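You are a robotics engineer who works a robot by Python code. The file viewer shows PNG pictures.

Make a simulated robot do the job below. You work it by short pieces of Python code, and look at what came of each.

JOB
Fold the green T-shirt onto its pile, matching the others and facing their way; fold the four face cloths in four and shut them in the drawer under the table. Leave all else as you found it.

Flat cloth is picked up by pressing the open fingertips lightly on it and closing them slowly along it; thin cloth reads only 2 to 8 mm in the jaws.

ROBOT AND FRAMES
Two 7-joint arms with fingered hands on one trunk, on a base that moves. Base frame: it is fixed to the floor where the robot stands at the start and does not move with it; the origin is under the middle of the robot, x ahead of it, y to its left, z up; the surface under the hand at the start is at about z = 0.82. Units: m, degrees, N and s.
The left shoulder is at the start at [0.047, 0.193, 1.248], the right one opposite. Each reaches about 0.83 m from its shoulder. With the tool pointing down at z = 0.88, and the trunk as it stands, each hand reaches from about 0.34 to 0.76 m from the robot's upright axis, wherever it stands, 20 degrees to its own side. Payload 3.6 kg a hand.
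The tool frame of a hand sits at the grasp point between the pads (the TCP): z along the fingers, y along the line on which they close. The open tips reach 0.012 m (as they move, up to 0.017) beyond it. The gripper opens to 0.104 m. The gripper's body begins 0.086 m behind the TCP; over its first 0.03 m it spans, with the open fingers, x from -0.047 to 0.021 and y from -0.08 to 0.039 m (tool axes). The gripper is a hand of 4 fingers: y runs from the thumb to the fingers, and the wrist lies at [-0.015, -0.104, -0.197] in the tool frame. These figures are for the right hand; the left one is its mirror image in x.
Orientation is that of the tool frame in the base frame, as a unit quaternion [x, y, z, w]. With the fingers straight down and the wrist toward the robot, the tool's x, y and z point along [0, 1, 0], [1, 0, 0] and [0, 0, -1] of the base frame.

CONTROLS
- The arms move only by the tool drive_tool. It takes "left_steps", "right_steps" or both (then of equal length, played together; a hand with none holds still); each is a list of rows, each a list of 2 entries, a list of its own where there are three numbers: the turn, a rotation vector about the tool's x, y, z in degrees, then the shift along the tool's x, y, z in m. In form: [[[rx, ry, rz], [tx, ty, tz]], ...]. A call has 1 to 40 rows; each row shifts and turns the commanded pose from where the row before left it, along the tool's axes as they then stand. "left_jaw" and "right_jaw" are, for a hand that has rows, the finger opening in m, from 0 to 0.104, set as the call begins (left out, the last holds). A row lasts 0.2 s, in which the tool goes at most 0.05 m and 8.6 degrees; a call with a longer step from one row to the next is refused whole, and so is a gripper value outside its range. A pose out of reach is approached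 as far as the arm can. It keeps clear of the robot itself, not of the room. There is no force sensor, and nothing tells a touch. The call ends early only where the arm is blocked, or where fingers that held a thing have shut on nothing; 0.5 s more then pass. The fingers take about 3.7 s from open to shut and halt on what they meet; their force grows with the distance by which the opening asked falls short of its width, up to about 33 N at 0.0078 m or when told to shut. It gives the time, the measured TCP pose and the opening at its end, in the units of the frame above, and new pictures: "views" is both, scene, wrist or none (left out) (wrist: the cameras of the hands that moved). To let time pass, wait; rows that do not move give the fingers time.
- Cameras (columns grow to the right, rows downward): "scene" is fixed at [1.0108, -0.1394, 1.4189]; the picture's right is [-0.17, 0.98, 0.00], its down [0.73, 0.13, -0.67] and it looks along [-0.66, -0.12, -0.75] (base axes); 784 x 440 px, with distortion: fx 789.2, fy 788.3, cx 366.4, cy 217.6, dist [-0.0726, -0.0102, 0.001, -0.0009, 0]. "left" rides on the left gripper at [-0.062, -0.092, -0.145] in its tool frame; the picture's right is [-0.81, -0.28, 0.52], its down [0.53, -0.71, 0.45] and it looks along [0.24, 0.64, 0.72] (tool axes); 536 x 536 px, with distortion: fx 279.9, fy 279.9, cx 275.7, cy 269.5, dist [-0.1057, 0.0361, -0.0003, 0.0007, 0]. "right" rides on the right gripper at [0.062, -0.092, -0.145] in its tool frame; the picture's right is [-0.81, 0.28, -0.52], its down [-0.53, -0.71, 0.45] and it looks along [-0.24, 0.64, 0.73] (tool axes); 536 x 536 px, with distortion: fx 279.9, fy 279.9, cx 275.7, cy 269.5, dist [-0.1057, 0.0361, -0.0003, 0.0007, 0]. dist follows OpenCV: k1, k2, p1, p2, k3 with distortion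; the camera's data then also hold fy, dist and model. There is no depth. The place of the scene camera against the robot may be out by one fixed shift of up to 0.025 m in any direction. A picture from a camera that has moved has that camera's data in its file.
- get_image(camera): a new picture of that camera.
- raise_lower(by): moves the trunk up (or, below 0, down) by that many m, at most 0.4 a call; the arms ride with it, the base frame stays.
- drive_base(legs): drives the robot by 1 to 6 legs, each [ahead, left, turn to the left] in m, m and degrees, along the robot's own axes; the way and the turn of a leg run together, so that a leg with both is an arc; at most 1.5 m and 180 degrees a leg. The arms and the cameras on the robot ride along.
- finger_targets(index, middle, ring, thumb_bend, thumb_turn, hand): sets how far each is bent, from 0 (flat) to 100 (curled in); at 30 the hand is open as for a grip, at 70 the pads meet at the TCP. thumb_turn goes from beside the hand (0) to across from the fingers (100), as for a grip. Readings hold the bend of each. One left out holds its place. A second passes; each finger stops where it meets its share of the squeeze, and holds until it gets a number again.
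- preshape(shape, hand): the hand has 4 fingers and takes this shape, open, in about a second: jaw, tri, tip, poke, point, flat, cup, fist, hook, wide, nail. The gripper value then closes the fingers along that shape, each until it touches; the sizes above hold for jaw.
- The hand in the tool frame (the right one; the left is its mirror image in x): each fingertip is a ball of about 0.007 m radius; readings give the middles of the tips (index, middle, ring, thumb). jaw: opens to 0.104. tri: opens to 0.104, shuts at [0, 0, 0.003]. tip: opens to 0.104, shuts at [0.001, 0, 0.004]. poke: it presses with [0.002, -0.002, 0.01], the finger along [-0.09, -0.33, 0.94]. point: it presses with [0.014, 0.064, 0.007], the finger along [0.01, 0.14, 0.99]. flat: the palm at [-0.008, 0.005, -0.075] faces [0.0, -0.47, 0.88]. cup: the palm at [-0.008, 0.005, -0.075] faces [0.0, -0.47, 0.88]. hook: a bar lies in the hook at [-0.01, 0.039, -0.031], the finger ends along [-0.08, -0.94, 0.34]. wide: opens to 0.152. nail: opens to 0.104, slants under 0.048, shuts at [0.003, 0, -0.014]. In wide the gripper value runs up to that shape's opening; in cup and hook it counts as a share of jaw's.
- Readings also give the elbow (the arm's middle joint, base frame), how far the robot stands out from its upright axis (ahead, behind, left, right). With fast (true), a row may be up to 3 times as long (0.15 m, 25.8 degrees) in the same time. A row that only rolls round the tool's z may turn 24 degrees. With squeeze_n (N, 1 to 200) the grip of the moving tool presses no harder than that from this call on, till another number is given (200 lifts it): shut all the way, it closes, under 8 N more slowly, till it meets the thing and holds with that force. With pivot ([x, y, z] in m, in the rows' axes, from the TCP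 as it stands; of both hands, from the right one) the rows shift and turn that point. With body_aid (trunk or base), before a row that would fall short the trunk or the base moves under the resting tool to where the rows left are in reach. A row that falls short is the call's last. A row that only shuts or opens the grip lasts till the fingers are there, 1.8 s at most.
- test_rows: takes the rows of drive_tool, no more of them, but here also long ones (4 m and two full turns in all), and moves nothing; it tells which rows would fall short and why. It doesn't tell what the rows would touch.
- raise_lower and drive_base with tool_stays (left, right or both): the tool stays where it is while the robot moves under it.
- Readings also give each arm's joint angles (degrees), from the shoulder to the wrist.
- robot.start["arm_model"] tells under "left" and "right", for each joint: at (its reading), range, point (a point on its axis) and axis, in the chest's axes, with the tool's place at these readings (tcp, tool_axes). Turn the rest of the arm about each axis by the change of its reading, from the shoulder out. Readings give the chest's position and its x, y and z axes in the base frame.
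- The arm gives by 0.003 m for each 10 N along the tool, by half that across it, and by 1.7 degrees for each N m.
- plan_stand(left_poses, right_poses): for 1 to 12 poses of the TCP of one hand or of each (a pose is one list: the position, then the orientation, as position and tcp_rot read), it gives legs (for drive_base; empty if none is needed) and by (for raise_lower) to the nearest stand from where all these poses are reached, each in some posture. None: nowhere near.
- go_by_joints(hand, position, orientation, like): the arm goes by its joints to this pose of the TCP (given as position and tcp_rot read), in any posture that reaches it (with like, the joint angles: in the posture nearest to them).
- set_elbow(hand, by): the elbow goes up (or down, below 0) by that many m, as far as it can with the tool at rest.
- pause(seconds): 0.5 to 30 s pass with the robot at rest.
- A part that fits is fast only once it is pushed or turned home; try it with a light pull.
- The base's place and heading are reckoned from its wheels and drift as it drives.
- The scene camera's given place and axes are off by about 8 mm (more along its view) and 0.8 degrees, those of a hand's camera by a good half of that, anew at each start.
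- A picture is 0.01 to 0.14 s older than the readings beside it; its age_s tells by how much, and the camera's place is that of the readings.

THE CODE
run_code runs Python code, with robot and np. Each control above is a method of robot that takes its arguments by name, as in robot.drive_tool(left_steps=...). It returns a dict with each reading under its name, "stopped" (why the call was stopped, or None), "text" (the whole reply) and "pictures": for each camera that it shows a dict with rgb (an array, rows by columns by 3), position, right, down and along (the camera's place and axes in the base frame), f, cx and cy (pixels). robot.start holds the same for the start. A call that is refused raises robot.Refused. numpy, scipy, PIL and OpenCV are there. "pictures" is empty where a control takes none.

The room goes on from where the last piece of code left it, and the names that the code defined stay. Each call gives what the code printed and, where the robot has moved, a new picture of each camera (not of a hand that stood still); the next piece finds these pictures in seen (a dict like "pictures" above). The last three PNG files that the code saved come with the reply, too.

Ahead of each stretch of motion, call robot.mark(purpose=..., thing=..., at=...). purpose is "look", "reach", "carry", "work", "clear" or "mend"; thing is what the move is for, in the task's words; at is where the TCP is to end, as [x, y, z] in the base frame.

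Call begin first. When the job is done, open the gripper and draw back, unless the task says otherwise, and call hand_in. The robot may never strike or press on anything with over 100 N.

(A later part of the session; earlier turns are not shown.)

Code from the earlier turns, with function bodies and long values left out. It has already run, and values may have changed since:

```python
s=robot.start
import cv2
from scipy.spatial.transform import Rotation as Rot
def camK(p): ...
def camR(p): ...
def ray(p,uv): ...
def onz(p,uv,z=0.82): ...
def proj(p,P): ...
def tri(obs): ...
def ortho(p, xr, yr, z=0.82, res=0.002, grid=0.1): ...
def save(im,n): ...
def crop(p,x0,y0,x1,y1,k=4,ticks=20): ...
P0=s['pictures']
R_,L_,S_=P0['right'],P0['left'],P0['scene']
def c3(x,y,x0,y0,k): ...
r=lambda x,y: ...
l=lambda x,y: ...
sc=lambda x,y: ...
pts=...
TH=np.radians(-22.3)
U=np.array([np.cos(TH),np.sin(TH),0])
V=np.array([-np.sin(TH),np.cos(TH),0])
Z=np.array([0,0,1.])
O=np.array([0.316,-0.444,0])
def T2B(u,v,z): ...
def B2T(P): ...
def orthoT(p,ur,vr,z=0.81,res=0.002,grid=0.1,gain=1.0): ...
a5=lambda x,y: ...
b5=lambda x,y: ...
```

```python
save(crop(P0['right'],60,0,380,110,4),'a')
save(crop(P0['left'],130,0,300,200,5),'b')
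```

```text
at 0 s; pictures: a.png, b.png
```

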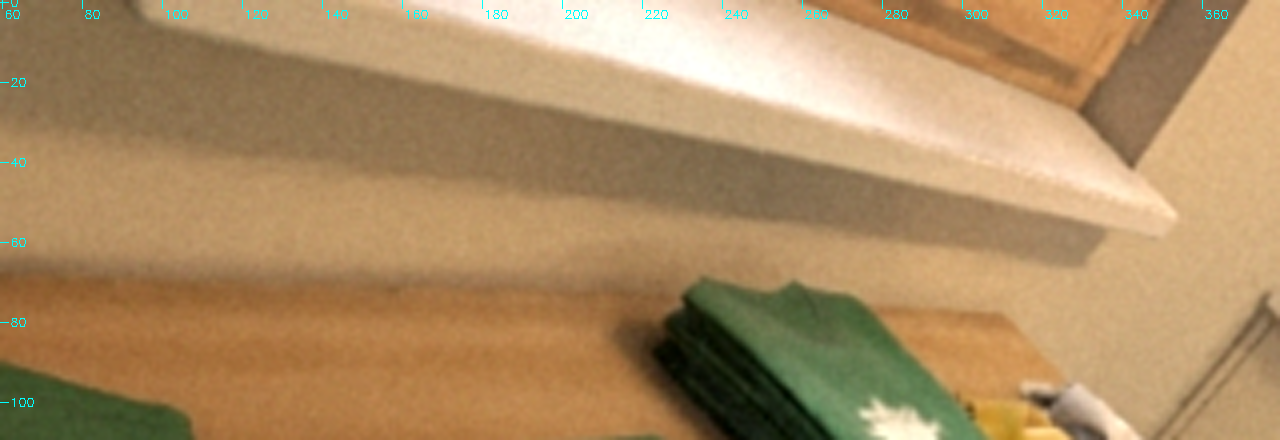

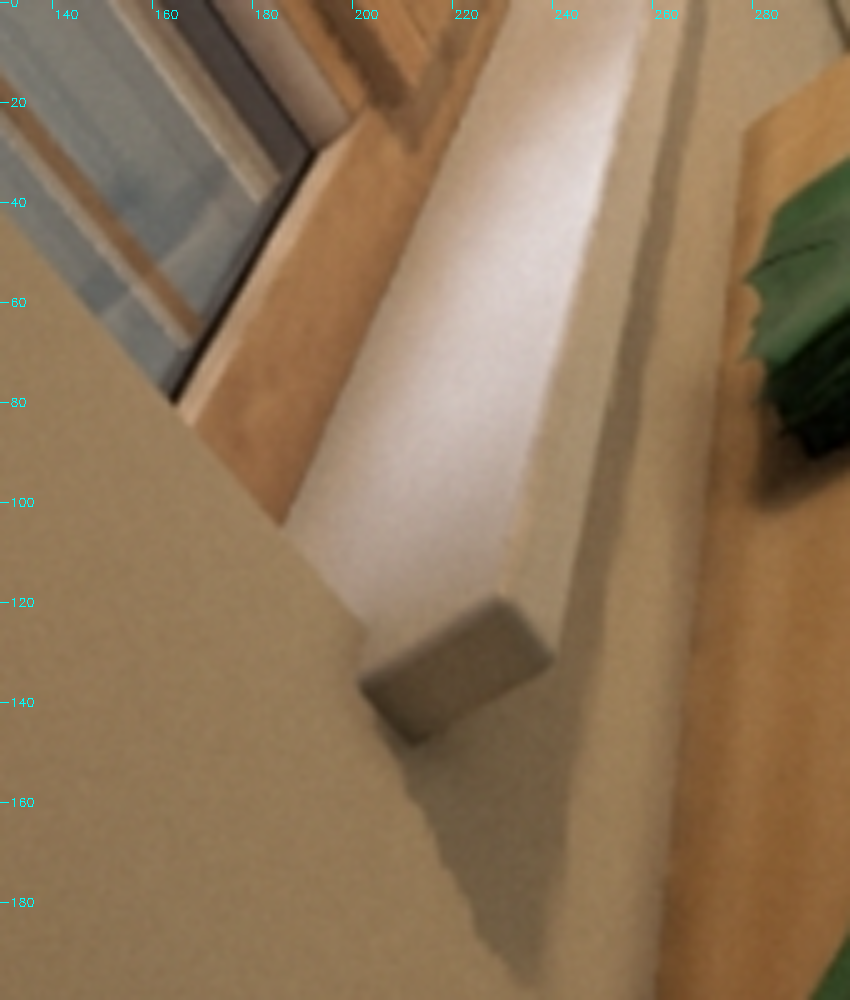

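```python
X,e=tri([(R_,c3(150,22,60,0,4)),(L_,c3(555,660,130,0,5))]);print(B2T(X),e)
def onv(p,uv,v):
    d=ray(p,uv)[0];o=np.array(p['position']); t=(v-(o-O)@V)/(d@V); return B2T(o+t*d)
for v in (0.65,0.66): print(onv(L_,c3(412,745,130,0,5),v),onv(L_,c3(360,682,130,0,5),v))
print(onv(R_,c3(1178,215,60,0,4),B2T(X)[1]), onv(L_,c3(505,597,130,0,5),B2T(X)[1]))
def ori(yaw,pitch=0,roll=0):
    # yaw: direction of tool y (thumb->fingers) in table frame, deg from +u ; pitch>0: fingers point toward +y dir (wrist lower/back); roll about tool y
    a=TH+np.radians(yaw); y=np.array([np.cos(a),np.sin(a),0]); z=np.array([0,0,-1.]); x=np.cross(y,z)
    M=Rot.from_matrix(np.c_[x,y,z])
    return M*Rot.from_euler('x',-pitch,degrees=True)*Rot.from_euler('y',roll,degrees=True)
print(ori(22.3).as_quat(), ori(0,20).as_matrix()[:,2])
def pose(u,v,z,yaw,pitch=0,roll=0): return list(T2B(u,v,z))+list(ori(yaw,pitch,roll).as_quat())
r=robot.plan_stand(left_poses=[pose(.15,.06,.82,90),pose(.15,.4,.82,90),pose(.15,.58,.82,90)],right_poses=[pose(.51,.16,.82,90),pose(.51,.49,.82,90)]);print(r)
r=robot.plan_stand(left_poses=[pose(.06,.41,.82,0),pose(.52,.41,.85,0)],right_poses=[pose(.06,.24,.82,0),pose(.52,.24,.85,0)]);print(r)
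```

```text
[0.2553 0.5986 0.9394] [0.0003, 0.0003]
[0.2391 0.65   0.9462] [0.2413 0.65   0.9715]
[0.2543 0.66   0.9392] [0.2566 0.66   0.9655]
[1.2932 0.5986 0.9704] [0.2546 0.5986 0.9651]
[0.7071 0.7071 0.     0.    ] [ 0.3164 -0.1298 -0.9397]
{'stopped': None, 'text': 'legs: [[0.675, -0.6, 0.0], [0.0, 0.0, 60.0]]\nby: 0.0', 'legs': [[0.675, -0.6, 0.0], [0.0, 0.0, 60.0]], 'by': 0.0, 'pictures': {}}
{'stopped': None, 'text': 'legs: None\nby: None', 'legs': None, 'by': None, 'pictures': {}}
at 0 s; pictures: scene
```

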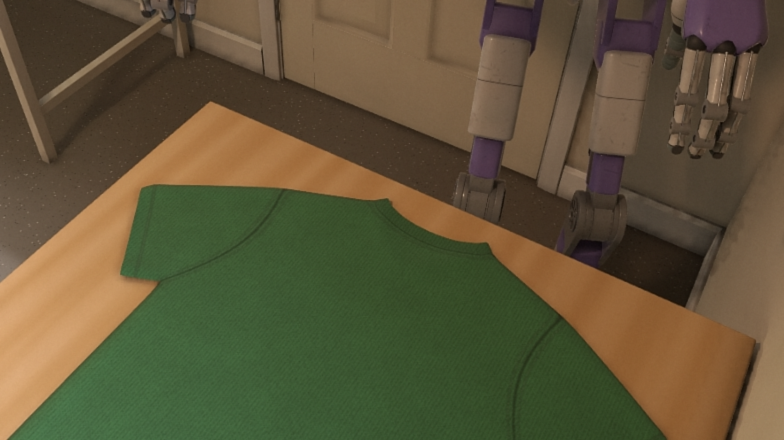

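```python
AM=s['arm_model']
from scipy.optimize import least_squares
def rodr(a,t):
    a=np.array(a,float);a/=np.linalg.norm(a);K=np.array([[0,-a[2],a[1]],[a[2],0,-a[0]],[-a[1],a[0],0]]);return np.eye(3)+np.sin(t)*K+(1-np.cos(t))*K@K
def fk(h,q,full=False):
    m=AM[h];R=np.eye(3);t=np.zeros(3);P=[]
    for i in range(7):
        p=np.array(m['point'][i]);P.append(R@p+t)
        Ri=rodr(m['axis'][i],np.radians(q[i]-m['at'][i])); t=t+R@(p-Ri@p); R=R@Ri
    out=(R@np.array(m['tcp'])+t, R@np.array(m['tool_axes']).T)
    return out+(np.array(P),) if full else out
CH0=(np.array(s['chest position']),np.array(s['chest axes']).T)
def chest_at(u,v,hd,ch=CH0):
    Rz=Rot.from_euler('z',TH+np.radians(hd)).as_matrix()
    return T2B(u,v,0)+Rz@ch[0], Rz@ch[1]
def ik(h,P,Rm,ch,q0=None,margin=4):
    m=AM[h];rg=np.array(m['range']);lo=rg[:,0]+margin;hi=rg[:,1]-margin
    p=ch[1].T@(P-ch[0]);Rt=ch[1].T@Rm.as_matrix()
    qn=np.array([20,35,0,100,0,-70,0.]) if q0 is None else np.array(q0)
    def f(q):
        a,b=fk(h,q);return np.r_[(a-p)*100,Rot.from_matrix(Rt.T@b).as_rotvec()*20,(q-qn)*0.0008]
    r=least_squares(f,np.clip(qn,lo+.1,hi-.1),bounds=(lo,hi),max_nfev=60)
    return r.x,np.linalg.norm(r.fun[:3])/100,np.degrees(np.linalg.norm(r.fun[3:6])/20)
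def chk(stand,L,ch=CH0):
    c=chest_at(*stand,ch)
    for h,a in L:
        q,e,ea=ik(h,T2B(*a[:3]),ori(*a[3:]),c)
        el=B2T(c[0]+c[1]@fk(h,q,True)[2][3])
        print(h[0],a,'OK ' if e<0.002 and ea<1 else 'NO %.3f %.1f'%(e,ea),np.round(q).astype(int),np.round(el,2))
print(fk('right',AM['left']['at'])[0])
chk((0.33,-0.28,90),[('left',(.17,.07,.82,90)),('left',(.17,.07,.82,70)),('right',(.51,.15,.82,90)),('left',(.17,.39,.84,90,-20)),('right',(.51,.3,.83,90,-20)),
 ('left',(.17,.57,.82,90)),('left',(.17,.57,.82,90,20)),('right',(.51,.5,.82,90)),('left',(.17,.26,.84,90,30)),
 ('left',(.52,.40,.82,0)),('right',(.52,.245,.82,180)),('left',(.05,.40,.84,0)),('right',(.05,.245,.84,180)),('right',(.28,.245,.82,0)),('right',(.28,.245,.82,30)),('left',(.28,.4,.82,0))])
```

```text
[ 0.4596 -0.0402 -0.125 ]
l (0.17, 0.07, 0.82, 90) OK  [  2  17 -14 131  -2 -74  23] [ 0.05 -0.3   0.95]
l (0.17, 0.07, 0.82, 70) OK  [  3  25 -11 129  18 -69   5] [ 0.01 -0.29  0.97]
r (0.51, 0.15, 0.82, 90) OK  [ 16  16 -11 118   5 -75  18] [ 0.6  -0.22  0.95]
l (0.17, 0.39, 0.84, 90, -20) NO 0.009 2.5 [ 89   3 -54  11  50 -56   8] [0.15 0.07 1.15]
r (0.51, 0.3, 0.83, 90, -20) OK  [ 60  12 -21  64  19 -83  13] [ 0.58 -0.01  1.03]
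l (0.17, 0.57, 0.82, 90) NO 0.101 14.2 [ 84   2 -46  11  29 -22  18] [0.15 0.06 1.13]
l (0.17, 0.57, 0.82, 90, 20) NO 0.087 5.5 [ 80   2 -39  11  -3  -9  42] [0.15 0.05 1.11]
r (0.51, 0.5, 0.82, 90) NO 0.047 8.0 [ 82   0  -5  11   2 -29   3] [0.52 0.06 1.13]
l (0.17, 0.26, 0.84, 90, 30) OK  [ 18   5  -8 103  -9 -34  15] [ 0.11 -0.21  0.94]
l (0.52, 0.4, 0.82, 0) NO 0.080 18.2 [ 87 -18 -84  11 111 -38 -79] [0.26 0.03 1.14]
r (0.52, 0.245, 0.82, 180) OK  [ 57  19 -13  58  60 -92 -87] [ 0.62 -0.03  1.03]
l (0.05, 0.4, 0.84, 0) NO 0.049 14.7 [  86   18  -31   11   72  -72 -110] [0.06 0.05 1.15]
r (0.05, 0.245, 0.84, 180) NO 0.032 7.7 [ 85 -19 -90  31  99 -40 -53] [0.39 0.03 1.13]
r (0.28, 0.245, 0.82, 0) NO 0.013 4.0 [ 83 -19 -90  30  47 -99 143] [0.39 0.02 1.12]
r (0.28, 0.245, 0.82, 30) OK  [  64  -18  -52   47  -11 -100  106] [ 0.41 -0.02  1.05]
l (0.28, 0.4, 0.82, 0) NO 0.042 11.9 [ 84  -1 -27  11  63 -62 -96] [0.16 0.06 1.14]
at 0 s; pictures: none, as the robot has not moved
```

```python
def rel(p0,R0,p1,R1):
    return [list(map(float,np.degrees((R0.inv()*R1).as_rotvec()))),list(map(float,R0.inv().apply(np.array(p1)-np.array(p0))))]
p0=np.array(s['right_position']);R0=Rot.from_quat(s['right_tcp_rot'])
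for d,pt in [(0.75,0),(0.8,0),(0.85,0),(0.9,0),(0.95,0),(1.0,0),(0.85,25),(0.9,25),(0.95,25),(1.0,25),(1.1,25)]:
    r=robot.test_rows(right_steps=[rel(p0,R0,[d,-0.18,0.82],ori(22.3,pt))]);print(d,pt,r['text'])
```

```text
0.75 0 right hand would fall short: row 1 (row 1: the arm is stretched; short by 0.044 m and 0.0 degrees; the last pose is in reach with the trunk moved by -0.2 m; with body_aid the robot looks for a place from which the rows are in reach)
right fingertips at the last pose, as now bent (base frame): [[0.808, -0.174, 0.817], [0.809, -0.191, 0.816], [0.809, -0.208, 0.82], [0.691, -0.18, 0.818]]
0.8 0 right hand would fall short: row 1 (row 1: the arm is stretched; short by 0.097 m and 0.0 degrees; the last pose is in reach with the trunk moved by -0.25 m; with body_aid the robot looks for a place from which the rows are in reach)
right fingertips at the last pose, as now bent (base frame): [[0.858, -0.174, 0.817], [0.859, -0.191, 0.816], [0.859, -0.208, 0.82], [0.741, -0.18, 0.818]]
0.85 0 right hand would fall short: row 1 (row 1: the arm is stretched; short by 0.149 m and 0.0 degrees; no clear posture reaches the last pose from here; it does with the base 0.1 m ahead and 0.0 to the left and the trunk moved by -0.3; with body_aid the robot looks for a place from which the rows are in reach)
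right fingertips at the last pose, as now bent (base frame): [[0.908, -0.174, 0.817], [0.909, -0.191, 0.816], [0.909, -0.208, 0.82], [0.791, -0.18, 0.818]]
0.9 0 right hand would fall short: row 1 (row 1: the arm is stretched; short by 0.199 m and 0.0 degrees; no clear posture reaches the last pose from here; it does with the base 0.2 m ahead and 0.0 to the left and the trunk moved by -0.15; with body_aid the robot looks for a place from which the rows are in reach)
right fingertips at the last pose, as now bent (base frame): [[0.958, -0.174, 0.817], [0.959, -0.191, 0.816], [0.959, -0.208, 0.82], [0.841, -0.18, 0.818]]
0.95 0 right hand would fall short: row 1 (row 1: the arm is stretched; short by 0.25 m and 0.0 degrees; no clear posture reaches the last pose from here; it does with the base 0.2 m ahead and 0.0 to the left and the trunk moved by -0.3; with body_aid the robot looks for a place from which the rows are in reach)
right fingertips at the last pose, as now bent (base frame): [[1.008, -0.174, 0.817], [1.009, -0.191, 0.816], [1.009, -0.208, 0.82], [0.891, -0.18, 0.818]]
1.0 0 right hand would fall short: row 1 (row 1: the arm is stretched; short by 0.301 m and 0.0 degrees; no clear posture reaches the last pose from here; it does with the base 0.3 m ahead and 0.0 to the left and the trunk moved by -0.15; with body_aid the robot looks for a place from which the rows are in reach)
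right fingertips at the last pose, as now bent (base frame): [[1.058, -0.174, 0.817], [1.059, -0.191, 0.816], [1.059, -0.208, 0.82], [0.941, -0.18, 0.818]]
0.85 25 right hand would fall short: row 1 (row 1: the arm is stretched; short by 0.101 m and 4.0 degrees; the last pose is in reach with the trunk moved by -0.3 m; with body_aid the robot looks for a place from which the rows are in reach)
right fingertips at the last pose, as now bent (base frame): [[0.904, -0.174, 0.841], [0.905, -0.191, 0.841], [0.903, -0.208, 0.845], [0.797, -0.18, 0.793]]
0.9 25 right hand would fall short: row 1 (row 1: the arm is stretched; short by 0.153 m and 6.0 degrees; the last pose is in reach with the trunk moved by -0.35 m; with body_aid the robot looks for a place from which the rows are in reach)
right fingertips at the last pose, as now bent (base frame): [[0.954, -0.174, 0.841], [0.955, -0.191, 0.841], [0.953, -0.208, 0.845], [0.847, -0.18, 0.793]]
0.95 25 right hand would fall short: row 1 (row 1: the arm is stretched; short by 0.206 m and 8.0 degrees; no clear posture reaches the last pose from here; it does with the base 0.1 m ahead and 0.0 to the left and the trunk moved by -0.3; with body_aid the robot looks for a place from which the rows are in reach)
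right fingertips at the last pose, as now bent (base frame): [[1.004, -0.174, 0.841], [1.005, -0.191, 0.841], [1.003, -0.208, 0.844], [0.897, -0.18, 0.793]]
1.0 25 right hand would fall short: row 1 (row 1: the arm is stretched; short by 0.259 m and 10.0 degrees; no clear posture reaches the last pose from here; it does with the base 0.2 m ahead and 0.0 to the left and the trunk moved by -0.15; with body_aid the robot looks for a place from which the rows are in reach)
right fingertips at the last pose, as now bent (base frame): [[1.054, -0.174, 0.841], [1.055, -0.191, 0.841], [1.053, -0.208, 0.845], [0.947, -0.18, 0.793]]
1.1 25 right hand would fall short: row 1 (row 1: the arm is stretched; short by 0.363 m and 12.0 degrees; no clear posture reaches the last pose from here; it does with the base 0.3 m ahead and 0.0 to the left and the trunk moved by -0.15; with body_aid the robot looks for a place from which the rows are in reach)
right fingertips at the last pose, as now bent (base frame): [[1.154, -0.174, 0.841], [1.155, -0.191, 0.841], [1.153, -0.208, 0.844], [1.047, -0.18, 0.793]]
at 0 s; pictures: scene
```

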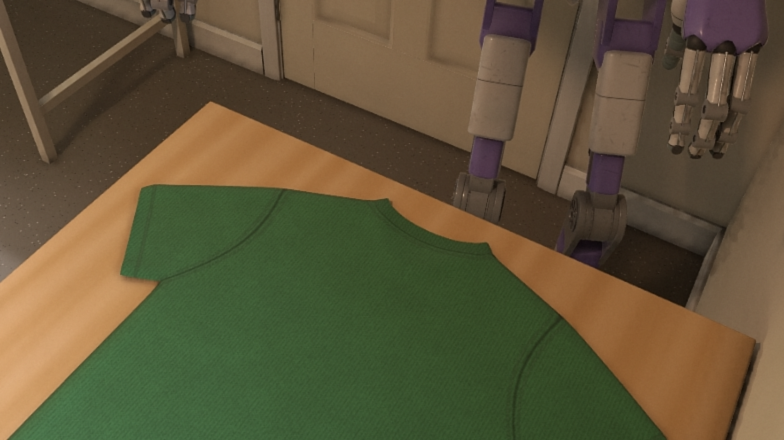

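```python
ST={'r':s}
def upd(r):
    if 'left_position' in r: ST['r']=r
    return r
def base_T():
    x,y,h=ST['r']['robot x, y, heading']; t=B2T([x,y,0]); return t[0],t[1],h-np.degrees(TH)
def legs_to(wps):
    u,v,h=base_T();L=[]
    for (u1,v1,h1) in wps:
        th=np.radians(h1-h); a=np.radians(h)+th/2; d=np.array([u1-u,v1-v])
        k=1 if abs(th)<1e-6 else (th/2)/np.sin(th/2)
        L.append([float(k*(d@[np.cos(a),np.sin(a)])),float(k*(d@[-np.sin(a),np.cos(a)])),float(h1-h)]); u,v,h=u1,v1,h1
    return L
def show(r=None):
    r=r or ST['r']
    print('stopped:',r['stopped'],'t',r['time_s'],'base',np.round(base_T(),3),'out',r['stands out'],'trunk',r['trunk travel left (down, up)'],'chest',B2T(r['chest position']),'pitch %.1f'%np.degrees(np.arcsin(r['chest axes'][2][0]) if 0 else np.arccos(r['chest axes'][2][2])))
    for h in ('left','right'):
        print(' ',h,B2T(r[h+'_position']),'w',r[h+'_gripper_width'],'q',r[h+'_joint angles'],'el',np.round(B2T(r[h+'_elbow']),3))
def pics(*cams):
    return {c:robot.get_image(camera=c)['pictures'][c] for c in (cams or ('left','right','scene'))}
L=legs_to([(-0.31,-0.30,57),(0.33,-0.55,90)]);print(L)
robot.mark(purpose='reach',thing='green T-shirt',at=list(T2B(0.3,-0.13,0.98)))
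r=upd(robot.drive_base(legs=L));show();print(r['text'])
P1=pics()
```

```text
[[-0.2650555584083087, -0.5608840165395911, 34.8], [-0.0587437093411111, -0.6942040562251491, 33.0]]
stopped: None t 11.5 base [ 0.311 -0.529 91.1  ] out [0.5, 0.26, 0.26, 0.56] trunk [-0.474, 0.063] chest [ 0.312  -0.5017  1.2544] pitch 19.9
  left [ 0.266  -0.1128  0.9803] w 0.1036 q [31.1, -13.9, -23.0, 129.8, -23.1, -108.5, 8.3] el [ 0.204 -0.4    0.958]
  right [ 0.6993 -0.1251  1.0403] w 0.1036 q [-7.7, 71.1, 37.1, 125.4, 65.8, -72.1, 24.0] el [ 0.806 -0.494  1.162]
time_s: 11.5
left_position: [0.5193, -0.6493, 0.9803]
left_tcp_rot: [0.186, 0.983, 0.0, -0.001]
left_gripper_width: 0.1036
left_shape: jaw
left_bend: [30.0, 30.0, 30.0, 30.0, 97.0]
left_fingertips: [[-0.0063, 0.0575, 0.0029], [0.0109, 0.059, 0.004], [0.0282, 0.0598, 0.0001], [0.0005, -0.0591, 0.0012]]
left_joint angles: [31.1, -13.9, -23.0, 129.8, -23.1, -108.5, 8.3]
left_elbow: [0.353, -0.892, 0.958]
right_position: [0.9155, -0.8251, 1.0403]
right_tcp_rot: [0.186, 0.983, 0.0, 0.001]
right_gripper_width: 0.1036
right_shape: jaw
right_bend: [30.0, 30.0, 30.0, 30.0, 97.0]
right_fingertips: [[0.0063, 0.0579, 0.0022], [-0.0104, 0.059, 0.0049], [-0.0278, 0.0596, 0.0], [-0.0004, -0.0584, 0.0019]]
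right_joint angles: [-7.7, 71.1, 37.1, 125.4, 65.8, -72.1, 24.0]
right_elbow: [0.874, -1.207, 1.162]
trunk travel left (down, up): [-0.474, 0.063]
robot x, y, heading: [0.4033, -1.0513, 68.8]
stands out: [0.5, 0.26, 0.26, 0.56]
chest position: [0.4143, -1.0266, 1.2544]
chest axes: [[0.3437, 0.8751, -0.3406], [-0.9308, 0.3655, -0.0003], [0.1242, 0.3171, 0.9402]]
at 11 s; pictures: scene, right, left
```

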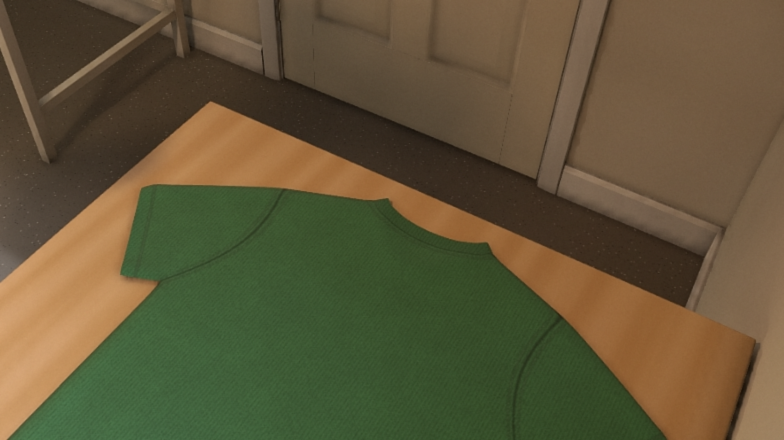

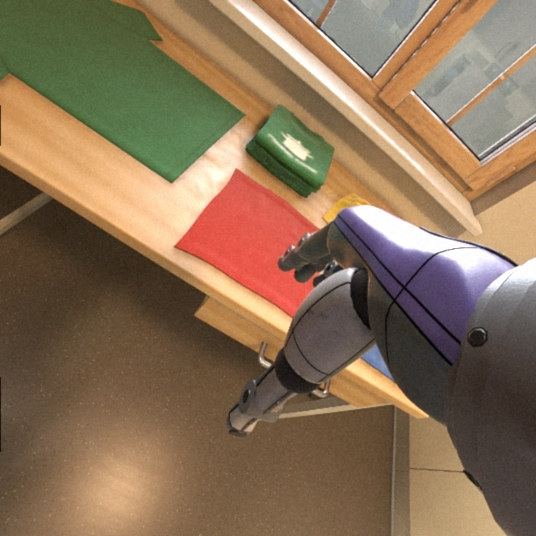

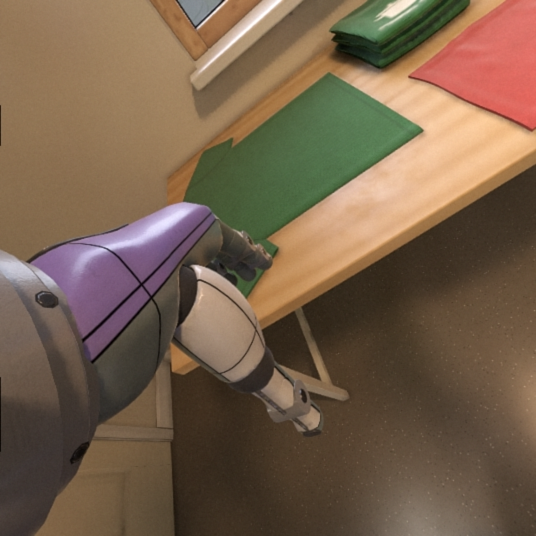

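```python
save(np.hstack([orthoT(P1[k],(-0.1,1.4),(-0.2,0.8),z=0.809,res=0.0015) for k in ['left','right']]),'o')
save(crop(P1['right'],170,270,440,450,4),'a')
save(crop(P1['right'],220,80,400,240,6),'b')
for n,(a,b) in {'hemR':((171,182),(423,129)),'hemL':((245,115),(329,72)),'red':((174,247),(533,129)),'red2':((237,169),(408,77))}.items():
    X,e=tri([(P1['right'],a),(P1['left'],b)]);print(n,B2T(X),e)
```

```text
hemR [0.5195 0.1497 0.8128] [0.0012, 0.0012]
hemL [0.5184 0.5162 0.809 ] [0.0015, 0.0015]
red [0.5934 0.0392 0.8112] [0.0013, 0.0013]
red2 [0.5924 0.3056 0.8041] [0.0005, 0.0005]
at 11 s; pictures: o.png, a.png, b.png
```

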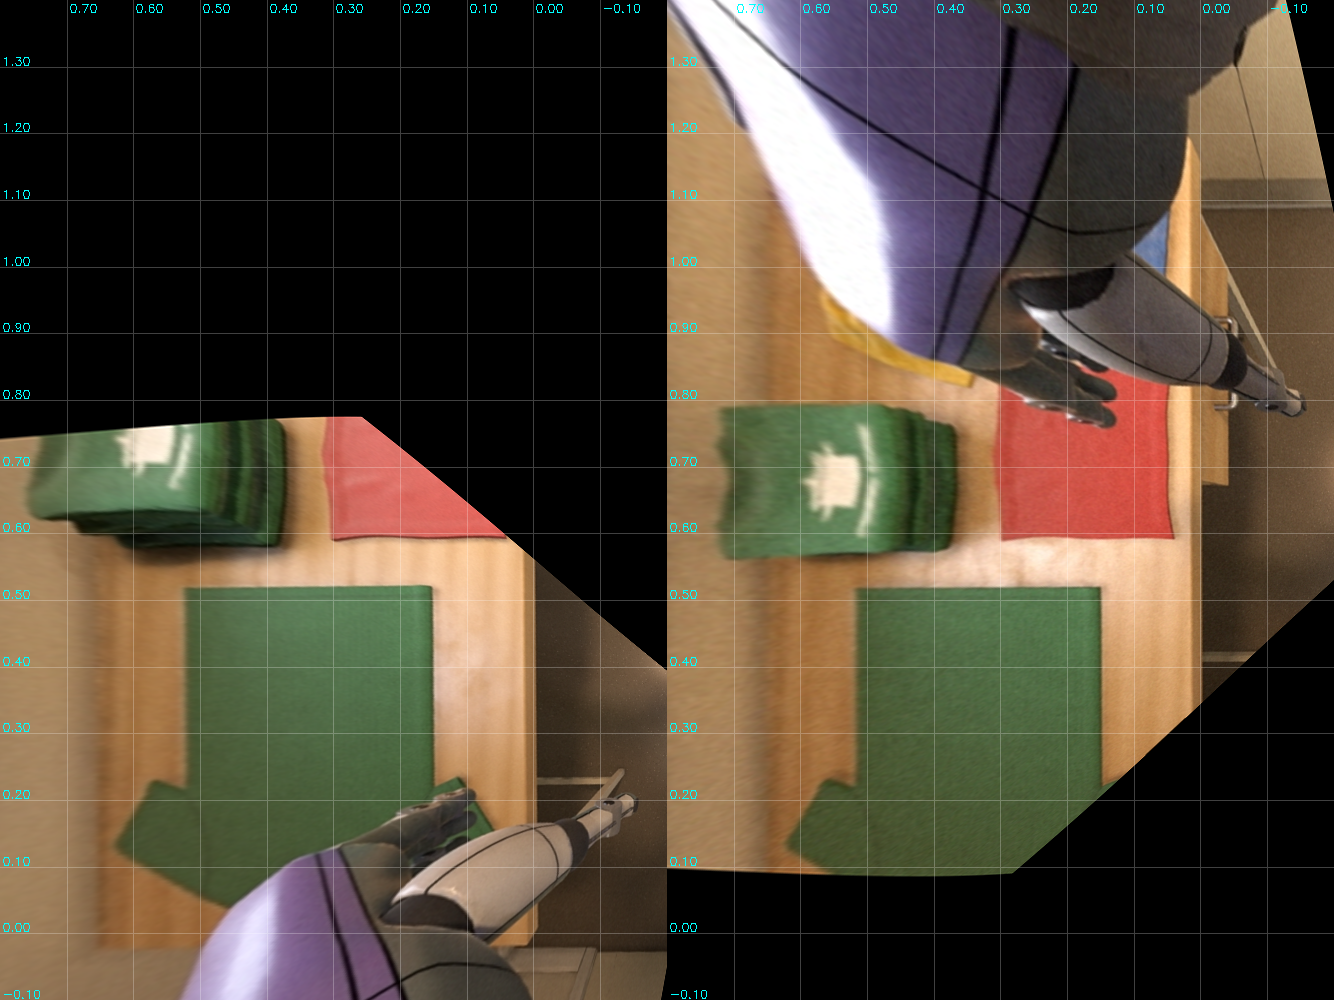

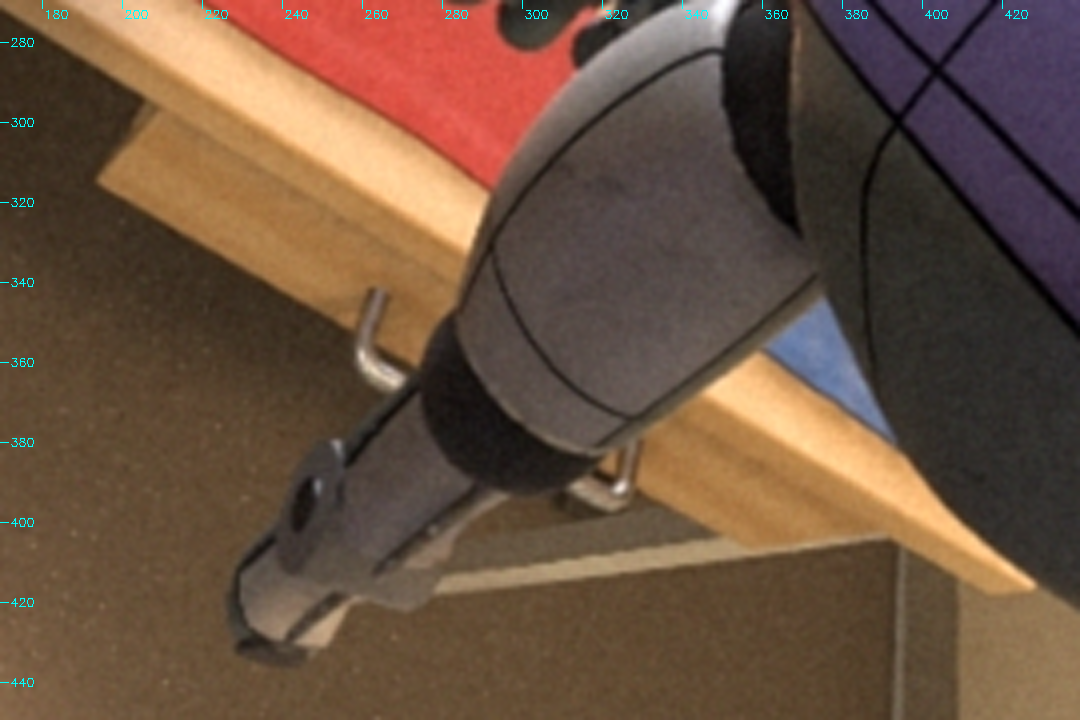

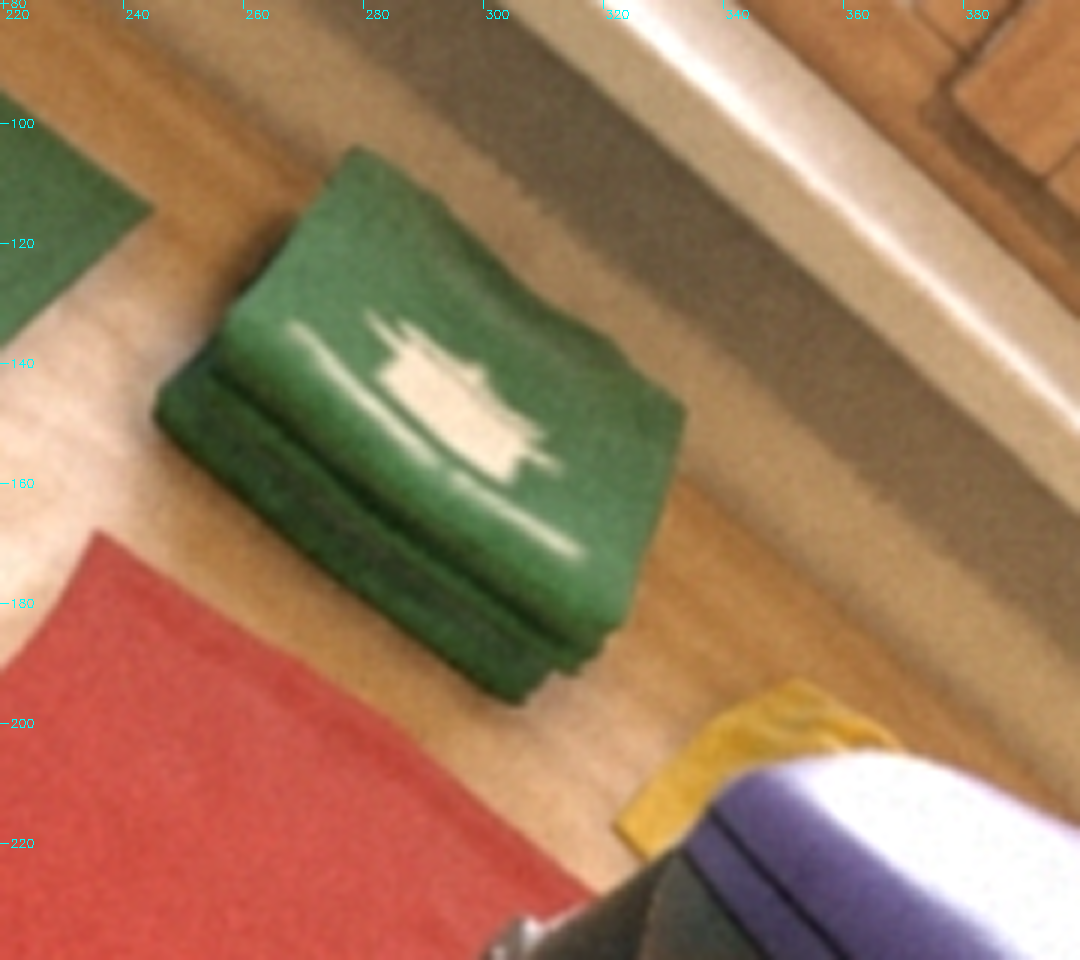

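```python
O=O+(-0.017)*U+0.010*V
robot.mark(purpose='reach',thing='green T-shirt',at=ST['r']['left_position'])
r=upd(robot.raise_lower(by=-0.18,tool_stays='both'));show()
```

```text
stopped: None t 12.7 base [ 0.328 -0.539 91.1  ] out [0.49, 0.26, 0.26, 0.56] trunk [-0.447, 0.089] chest [ 0.3293 -0.5006  1.225 ] pitch 23.6
  left [ 0.2836 -0.1233  0.9809] w 0.1036 q [38.1, -16.2, -23.7, 133.2, -25.7, -115.3, 5.7] el [ 0.233 -0.384  0.937]
  right [ 0.7169 -0.1354  1.0409] w 0.1036 q [-4.8, 71.2, 44.3, 127.1, 69.9, -77.3, 23.6] el [ 0.823 -0.495  1.136]
at 13 s; pictures: scene
```

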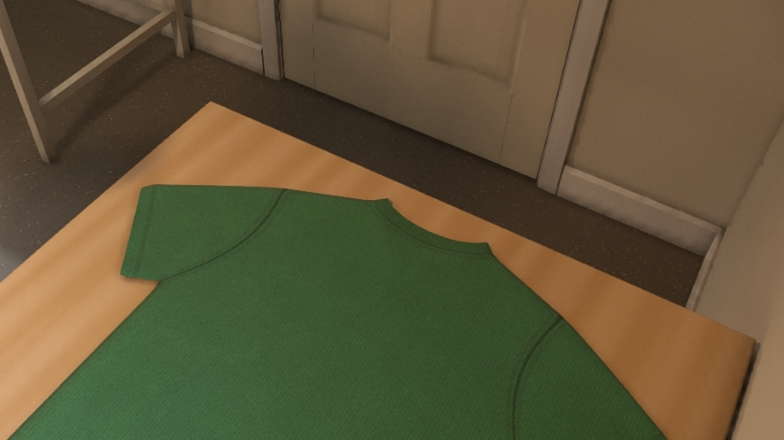

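```python
from scipy.spatial.transform import Slerp
CMD={}
def sync():
    for h in ('left','right'): CMD[h]=(np.array(ST['r'][h+'_position']),Rot.from_quat(ST['r'][h+'_tcp_rot']))
def W(u,v,z,yaw,pitch=0,roll=0): return (T2B(u,v,z),ori(yaw,pitch,roll))
def plan(left=None,right=None,step=0.04,ang=7.5,nmin=1):
    # waypoint lists of equal length; returns rows per hand
    H={h:w for h,w in (('left',left),('right',right)) if w is not None}
    n=len(next(iter(H.values()))); cur={h:CMD[h] for h in H}; rows={h:[] for h in H}; poses={h:[] for h in H}
    for i in range(n):
        st=step[i] if isinstance(step,(list,tuple)) else step
        k=nmin
        for h in H:
            p,R=H[h][i]; k=max(k,int(np.ceil(np.linalg.norm(p-cur[h][0])/st-1e-6)),int(np.ceil(np.degrees((cur[h][1].inv()*R).magnitude())/ang-1e-6)))
        for h in H:
            p,R=H[h][i];p0,R0=cur[h];rv=(R0.inv()*R).as_rotvec();a=(p0,R0)
            for j in range(1,k+1):
                b=(p0+(p-p0)*j/k,R0*Rot.from_rotvec(rv*j/k)); rows[h].append(rel(*a,*b)); poses[h].append(b); a=b
            cur[h]=a
    return rows,poses
def test(left=None,right=None,**k):
    rows,_=plan(left,right,**k); print(len(next(iter(rows.values()))),'rows:',robot.test_rows(**{h+'_steps':v for h,v in rows.items()})['text'])
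def go(left=None,right=None,lj=None,rj=None,step=0.04,ang=7.5,nmin=1,quiet=False,**kw):
    rows,poses=plan(left,right,step,ang,nmin); n=len(next(iter(rows.values())))
    for i in range(0,n,40):
        a={h+'_steps':v[i:i+40] for h,v in rows.items()}
        if i==0:
            if lj is not None:a['left_jaw']=lj
            if rj is not None:a['right_jaw']=rj
        r=upd(robot.drive_tool(**a,**kw))
        if r['stopped']: print('STOPPED',r['stopped']); sync(); show(); return r
    for h in rows: CMD[h]=poses[h][-1]
    if not quiet: brief(rows.keys())
    return r
def brief(hs=('left','right')):
    r=ST['r']
    for h in hs:
        p=np.array(r[h+'_position']);e=p-CMD[h][0];ea=np.degrees((CMD[h][1].inv()*Rot.from_quat(r[h+'_tcp_rot'])).as_rotvec())
        print(h[0],B2T(p),'err mm',np.round([e@U*1e3,e@V*1e3,e[2]*1e3],1),'deg',np.round(ea,1),'w',r[h+'_gripper_width'],'bend',r[h+'_bend'],'tipz',[t[2] for t in r[h+'_fingertips']],'tipy',[t[1] for t in r[h+'_fingertips']],'el',np.round(B2T(r[h+'_elbow']),2))
def tips(h,r=None):
    r=r or ST['r']; return B2T(np.array(r[h+'_position'])+Rot.from_quat(r[h+'_tcp_rot']).apply(r[h+'_fingertips']))
def chest_rel():
    r=ST['r'];x,y,h=r['robot x, y, heading'];Rz=Rot.from_euler('z',h,degrees=True).as_matrix()
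    return Rz.T@(np.array(r['chest position'])-[x,y,0]),Rz.T@np.array(r['chest axes']).T
CH1=chest_rel();print(CH1)
for vv in (-0.27,-0.23):
  chk((0.34,vv,90),[('left',(.165,.055,.82,90)),('right',(.515,.155,.82,90)),('left',(.165,.39,.84,90,-20)),('left',(.165,.39,.84,90,0)),('right',(.515,.3,.83,90,-20)),('left',(.165,.22,.97,90,0))],CH1)
```

```text
(array([ 0.0382, -0.0017,  1.225 ]), array([[ 0.9163,  0.0041,  0.4005],
       [-0.0038,  0.9999, -0.0016],
       [-0.4005,  0.    ,  0.9163]]))
l (0.165, 0.055, 0.82, 90) NO 0.003 0.2 [ -1  14  -7 140   1 -77  16] [ 0.08 -0.31  0.93]
r (0.515, 0.155, 0.82, 90) OK  [ 19  14 -10 124   4 -81  16] [ 0.61 -0.21  0.91]
l (0.165, 0.39, 0.84, 90, -20) OK  [ 84   6 -21  32  19 -73   7] [0.13 0.07 1.09]
l (0.165, 0.39, 0.84, 90, 0) OK  [ 64  13 -21  68  14 -67  15] [0.09 0.   1.  ]
r (0.515, 0.3, 0.83, 90, -20) OK  [ 61  12 -19  75  18 -91  14] [ 0.59 -0.01  0.99]
l (0.165, 0.22, 0.97, 90, 0) OK  [  47   12   -7  124   10 -109   13] [ 0.09 -0.06  0.95]
l (0.165, 0.055, 0.82, 90) NO 0.026 1.0 [ -7 -19  10 140   3 -72 -22] [ 0.25 -0.3   0.95]
r (0.515, 0.155, 0.82, 90) OK  [ 12  14  -9 131   3 -81  16] [ 0.61 -0.21  0.91]
l (0.165, 0.39, 0.84, 90, -20) OK  [ 71   9 -18  57  17 -85  10] [0.11 0.07 1.03]
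l (0.165, 0.39, 0.84, 90, 0) OK  [ 54  10 -13  82   9 -73  12] [0.1  0.01 0.97]
r (0.515, 0.3, 0.83, 90, -20) OK  [ 53  12 -15  88  15 -97  14] [0.59 0.   0.96]
l (0.165, 0.22, 0.97, 90, 0) OK  [  43   20  -11  133   17 -111   23] [ 0.05 -0.05  0.95]
at 13 s; pictures: none, as the robot has not moved
```

```python
robot.mark(purpose='reach',thing='green T-shirt',at=list(T2B(0.165,0.06,0.88)))
r=upd(robot.drive_base(legs=legs_to([(0.34,-0.29,90)])));show();sync()
P2=pics()
test(left=[W(.165,.06,.88,90)],right=[W(.512,.16,.88,90)])
save(np.hstack([orthoT(P2[k],(-0.1,1.3),(-0.1,0.8),z=0.809,res=0.0015) for k in ['left','right']]),'o')
```

```text
stopped: None t 14.8 base [ 0.341 -0.291 90.1  ] out [0.49, 0.26, 0.26, 0.56] trunk [-0.447, 0.089] chest [ 0.3419 -0.2524  1.225 ] pitch 23.6
  left [0.3018 0.1254 0.9801] w 0.1036 q [38.0, -16.2, -23.7, 133.2, -25.7, -115.2, 5.7] el [ 0.248 -0.135  0.937]
  right [0.7351 0.1067 1.0403] w 0.1036 q [-4.8, 71.2, 44.2, 127.1, 69.8, -77.3, 23.6] el [ 0.836 -0.255  1.136]
7 rows: left hand would fall short: row 5, 6, 7 (row 5: joint 4 at its end (1 is at the shoulder); short by 0.009 m and 0.0 degrees; the last pose is in reach with the trunk moved by 0.05 m; with body_aid the robot looks for a place from which the rows are in reach)
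left fingertips at the last pose, as now bent (base frame): [[0.507, -0.384, 0.877], [0.492, -0.377, 0.876], [0.477, -0.369, 0.88], [0.457, -0.49, 0.878]]
right fingertips at the last pose, as now bent (base frame): [[0.855, -0.419, 0.877], [0.871, -0.424, 0.876], [0.887, -0.431, 0.88], [0.816, -0.529, 0.878]]
at 15 s; pictures: scene, right, left, o.png
```

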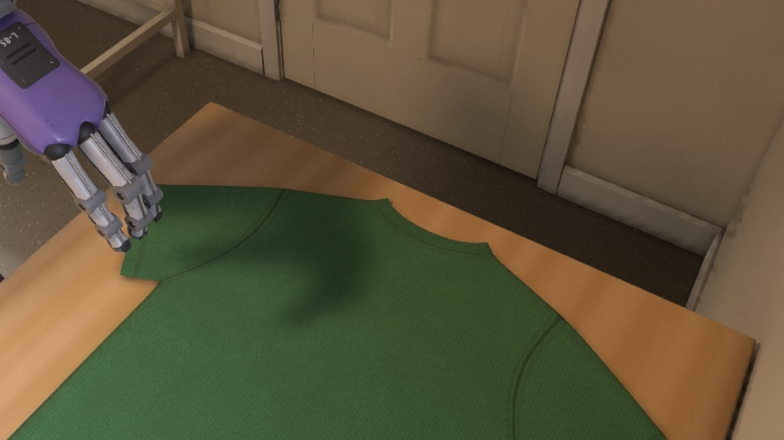

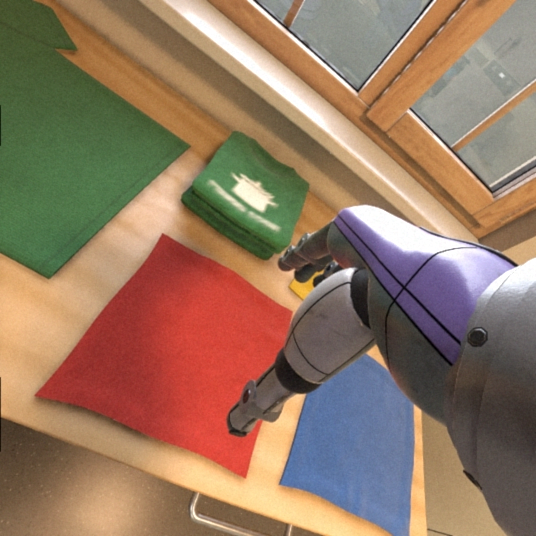

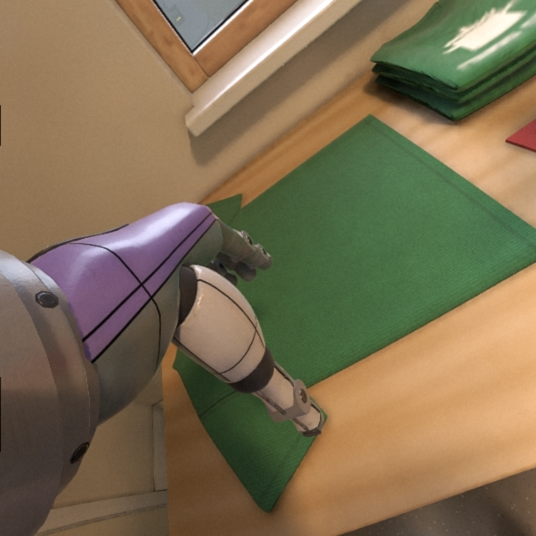

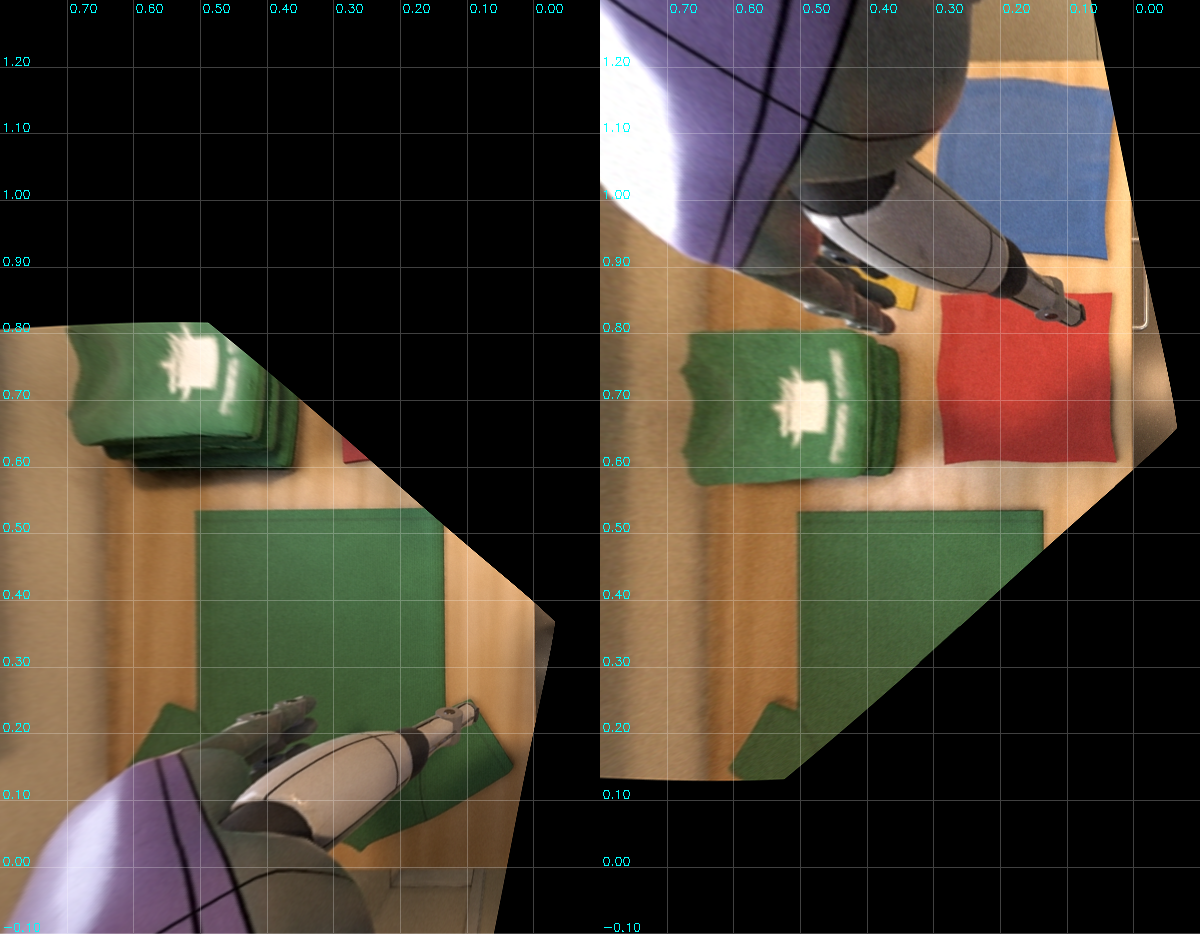

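```python
for yw in (75,65,55):
    test(left=[W(.165,.09,.93,yw),W(.163,.058,.85,yw),W(.163,.058,.82,yw)])
for n,c,uv in [('tip','left',(268,512)),('hemR','right',(48,278)),('hemL','right',(190,145)),('hemL','left',(370,115))]: print(n,B2T(onz(P2[c],uv,0.809)))
print(tri([(P2['right'],(190,145)),(P2['left'],(370,115))]), tri([(P2['right'],(163,234)),(P2['left'],(506,141))]))
```

```text
8 rows: every row is in reach
left fingertips at the last pose, as now bent (base frame): [[0.517, -0.394, 0.817], [0.504, -0.383, 0.816], [0.491, -0.372, 0.82], [0.441, -0.484, 0.818]]
8 rows: every row is in reach
left fingertips at the last pose, as now bent (base frame): [[0.524, -0.402, 0.817], [0.513, -0.389, 0.816], [0.502, -0.375, 0.82], [0.434, -0.477, 0.818]]
9 rows: every row is in reach
left fingertips at the last pose, as now bent (base frame): [[0.529, -0.411, 0.817], [0.521, -0.396, 0.816], [0.512, -0.381, 0.82], [0.427, -0.469, 0.818]]
tip [0.1509 0.031  0.809 ]
hemR [0.5343 0.1364 0.809 ]
hemL [0.5316 0.5053 0.809 ]
hemL [0.5329 0.5033 0.809 ]
(array([ 0.9873, -0.1655,  0.8104]), [0.0007, 0.0007]) (array([ 0.9722, -0.3966,  0.8086]), [0.0, 0.0])
at 15 s; pictures: scene
```

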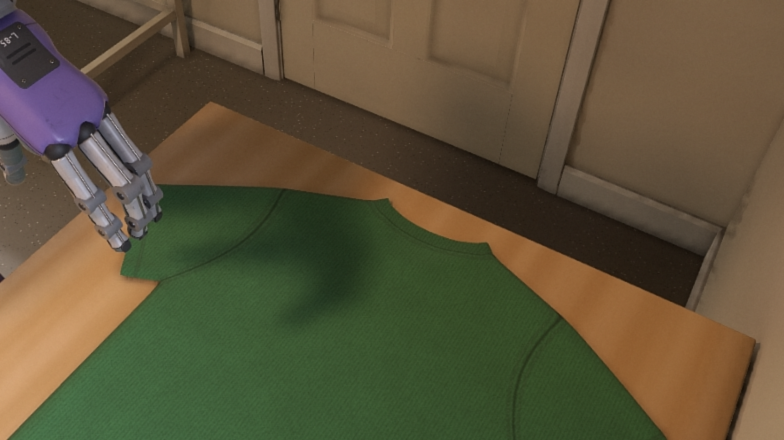

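```python
robot.mark(purpose='reach',thing='green T-shirt',at=list(T2B(0.166,0.064,0.825)))
go(left=[W(.18,.09,.92,75),W(.166,.064,.845,75)],right=[W(.54,.155,.92,90),W(.512,.160,.845,90)],lj=0.032,rj=0.032,step=0.022)
print(tips('left'),tips('right'))
P3=pics()
```

```text
l [0.1658 0.0633 0.8447] err mm [-0.2 -0.7 -0.3] deg [ 0.1  0.1 -0.1] w 0.033 bend [58.0, 58.0, 57.0, 57.0, 100.0] tipz [0.0039, 0.0047, -0.0003, 0.0033] tipy [0.023, 0.0228, 0.0236, -0.0234] el [ 0.05 -0.29  0.92]
r [0.5126 0.1603 0.8451] err mm [0.6 0.3 0.1] deg [-0.1 -0.1 -0. ] w 0.0308 bend [57.0, 58.0, 58.0, 58.0, 100.0] tipz [0.005, 0.0042, 0.0009, 0.0026] tipy [0.0232, 0.0231, 0.0245, -0.0241] el [0.74 0.   1.23]
[[0.1772 0.0841 0.8407]
 [0.1613 0.0881 0.84  ]
 [0.1461 0.093  0.845 ]
 [0.1604 0.0406 0.8415]] [[0.5065 0.1835 0.8401]
 [0.5236 0.1834 0.841 ]
 [0.5391 0.1848 0.8443]
 [0.5121 0.1362 0.8424]]
at 18 s; pictures: scene, right, left
```

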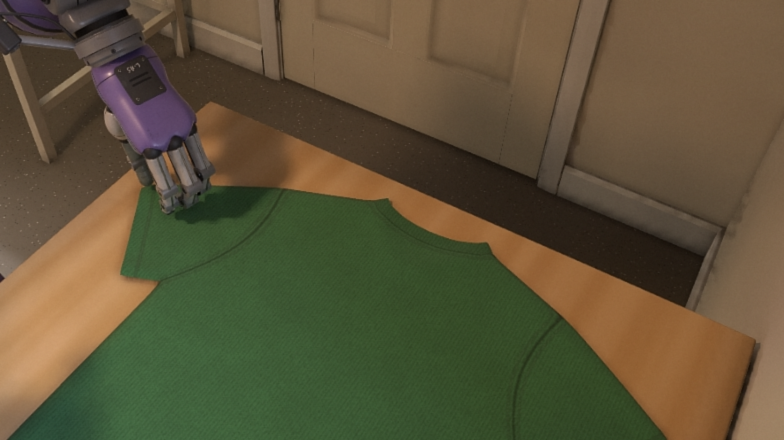

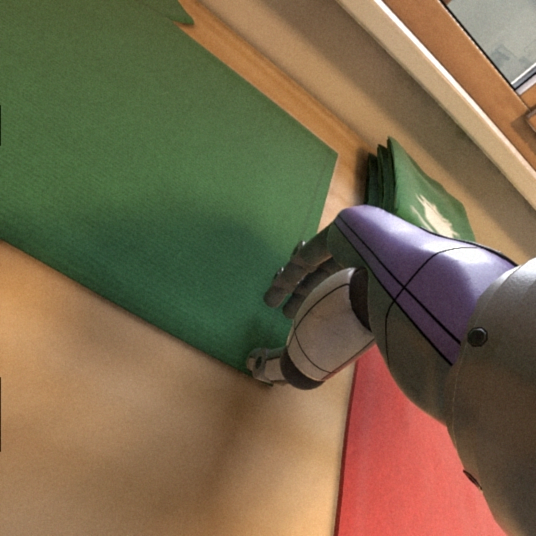

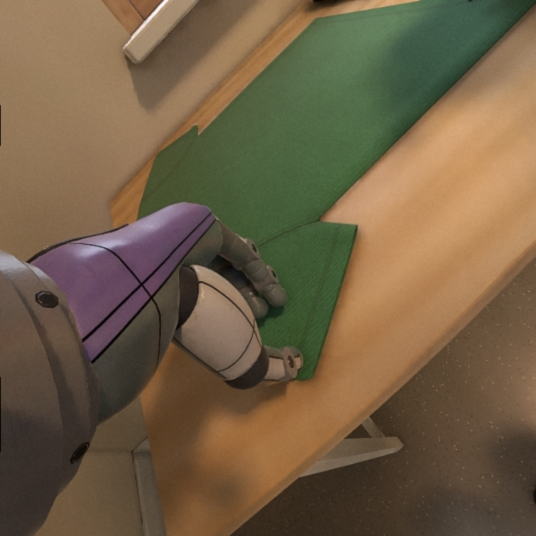

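```python
print(ST['r']['right_joint angles'])
for n,c,uv in [('tip','left',(313,379)),('low','left',(358,225)),('hemR','right',(270,388)),('hemL','right',(339,153))]: print(n,B2T(onz(P3[c],uv,0.809)))
print(B2T(tri([(P3['left'],(358,225)),(P2['left'],(326,412))])[0]),B2T(tri([(P3['right'],(339,153)),(P2['right'],(190,145)),(P2['left'],(370,115))])[0]))
for z in (0.821,0.818):
    go(left=[W(.166,.064,z,75)],right=[W(.512,.160,z,90)],step=0.01)
```

```text
[-57.3, 135.7, 40.4, 122.9, 23.0, -56.0, 111.8]
tip [0.1561 0.033  0.809 ]
low [0.2595 0.1006 0.809 ]
hemR [0.54   0.1331 0.809 ]
hemL [0.5408 0.5152 0.809 ]
[0.2564 0.0963 0.8165] [0.534  0.4976 0.8146]
l [0.1663 0.064  0.8318] err mm [ 0.3 -0.  10.8] deg [-0.5  0.3 -0.2] w 0.0348 bend [59.0, 59.0, 58.0, 56.0, 100.0] tipz [0.0032, 0.0031, -0.0003, 0.0022] tipy [0.0223, 0.022, 0.0227, -0.0246] el [ 0.05 -0.29  0.93]
r [0.5113 0.1616 0.8325] err mm [-0.7  1.6 11.5] deg [-0.4  0.1 -0. ] w 0.0339 bend [59.0, 59.0, 58.0, 56.0, 100.0] tipz [0.0038, 0.003, 0.0009, 0.004] tipy [0.0221, 0.0215, 0.0245, -0.0254] el [0.74 0.01 1.22]
l [0.1673 0.0678 0.8305] err mm [ 1.3  3.8 12.5] deg [-1.7  0.2 -0.2] w 0.0251 bend [64.0, 63.0, 64.0, 63.0, 100.0] tipz [0.003, 0.0018, 0.0007, -0.0001] tipy [0.0175, 0.0181, 0.0167, -0.0102] el [ 0.05 -0.3   0.93]
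r [0.5105 0.1634 0.831 ] err mm [-1.5  3.4 13. ] deg [-0.8  0.2 -0. ] w 0.0308 bend [62.0, 62.0, 62.0, 60.0, 100.0] tipz [0.0018, 0.0026, -0.0001, 0.0006] tipy [0.019, 0.0182, 0.0181, -0.0152] el [0.73 0.01 1.22]
at 20 s; pictures: scene, right, left
```

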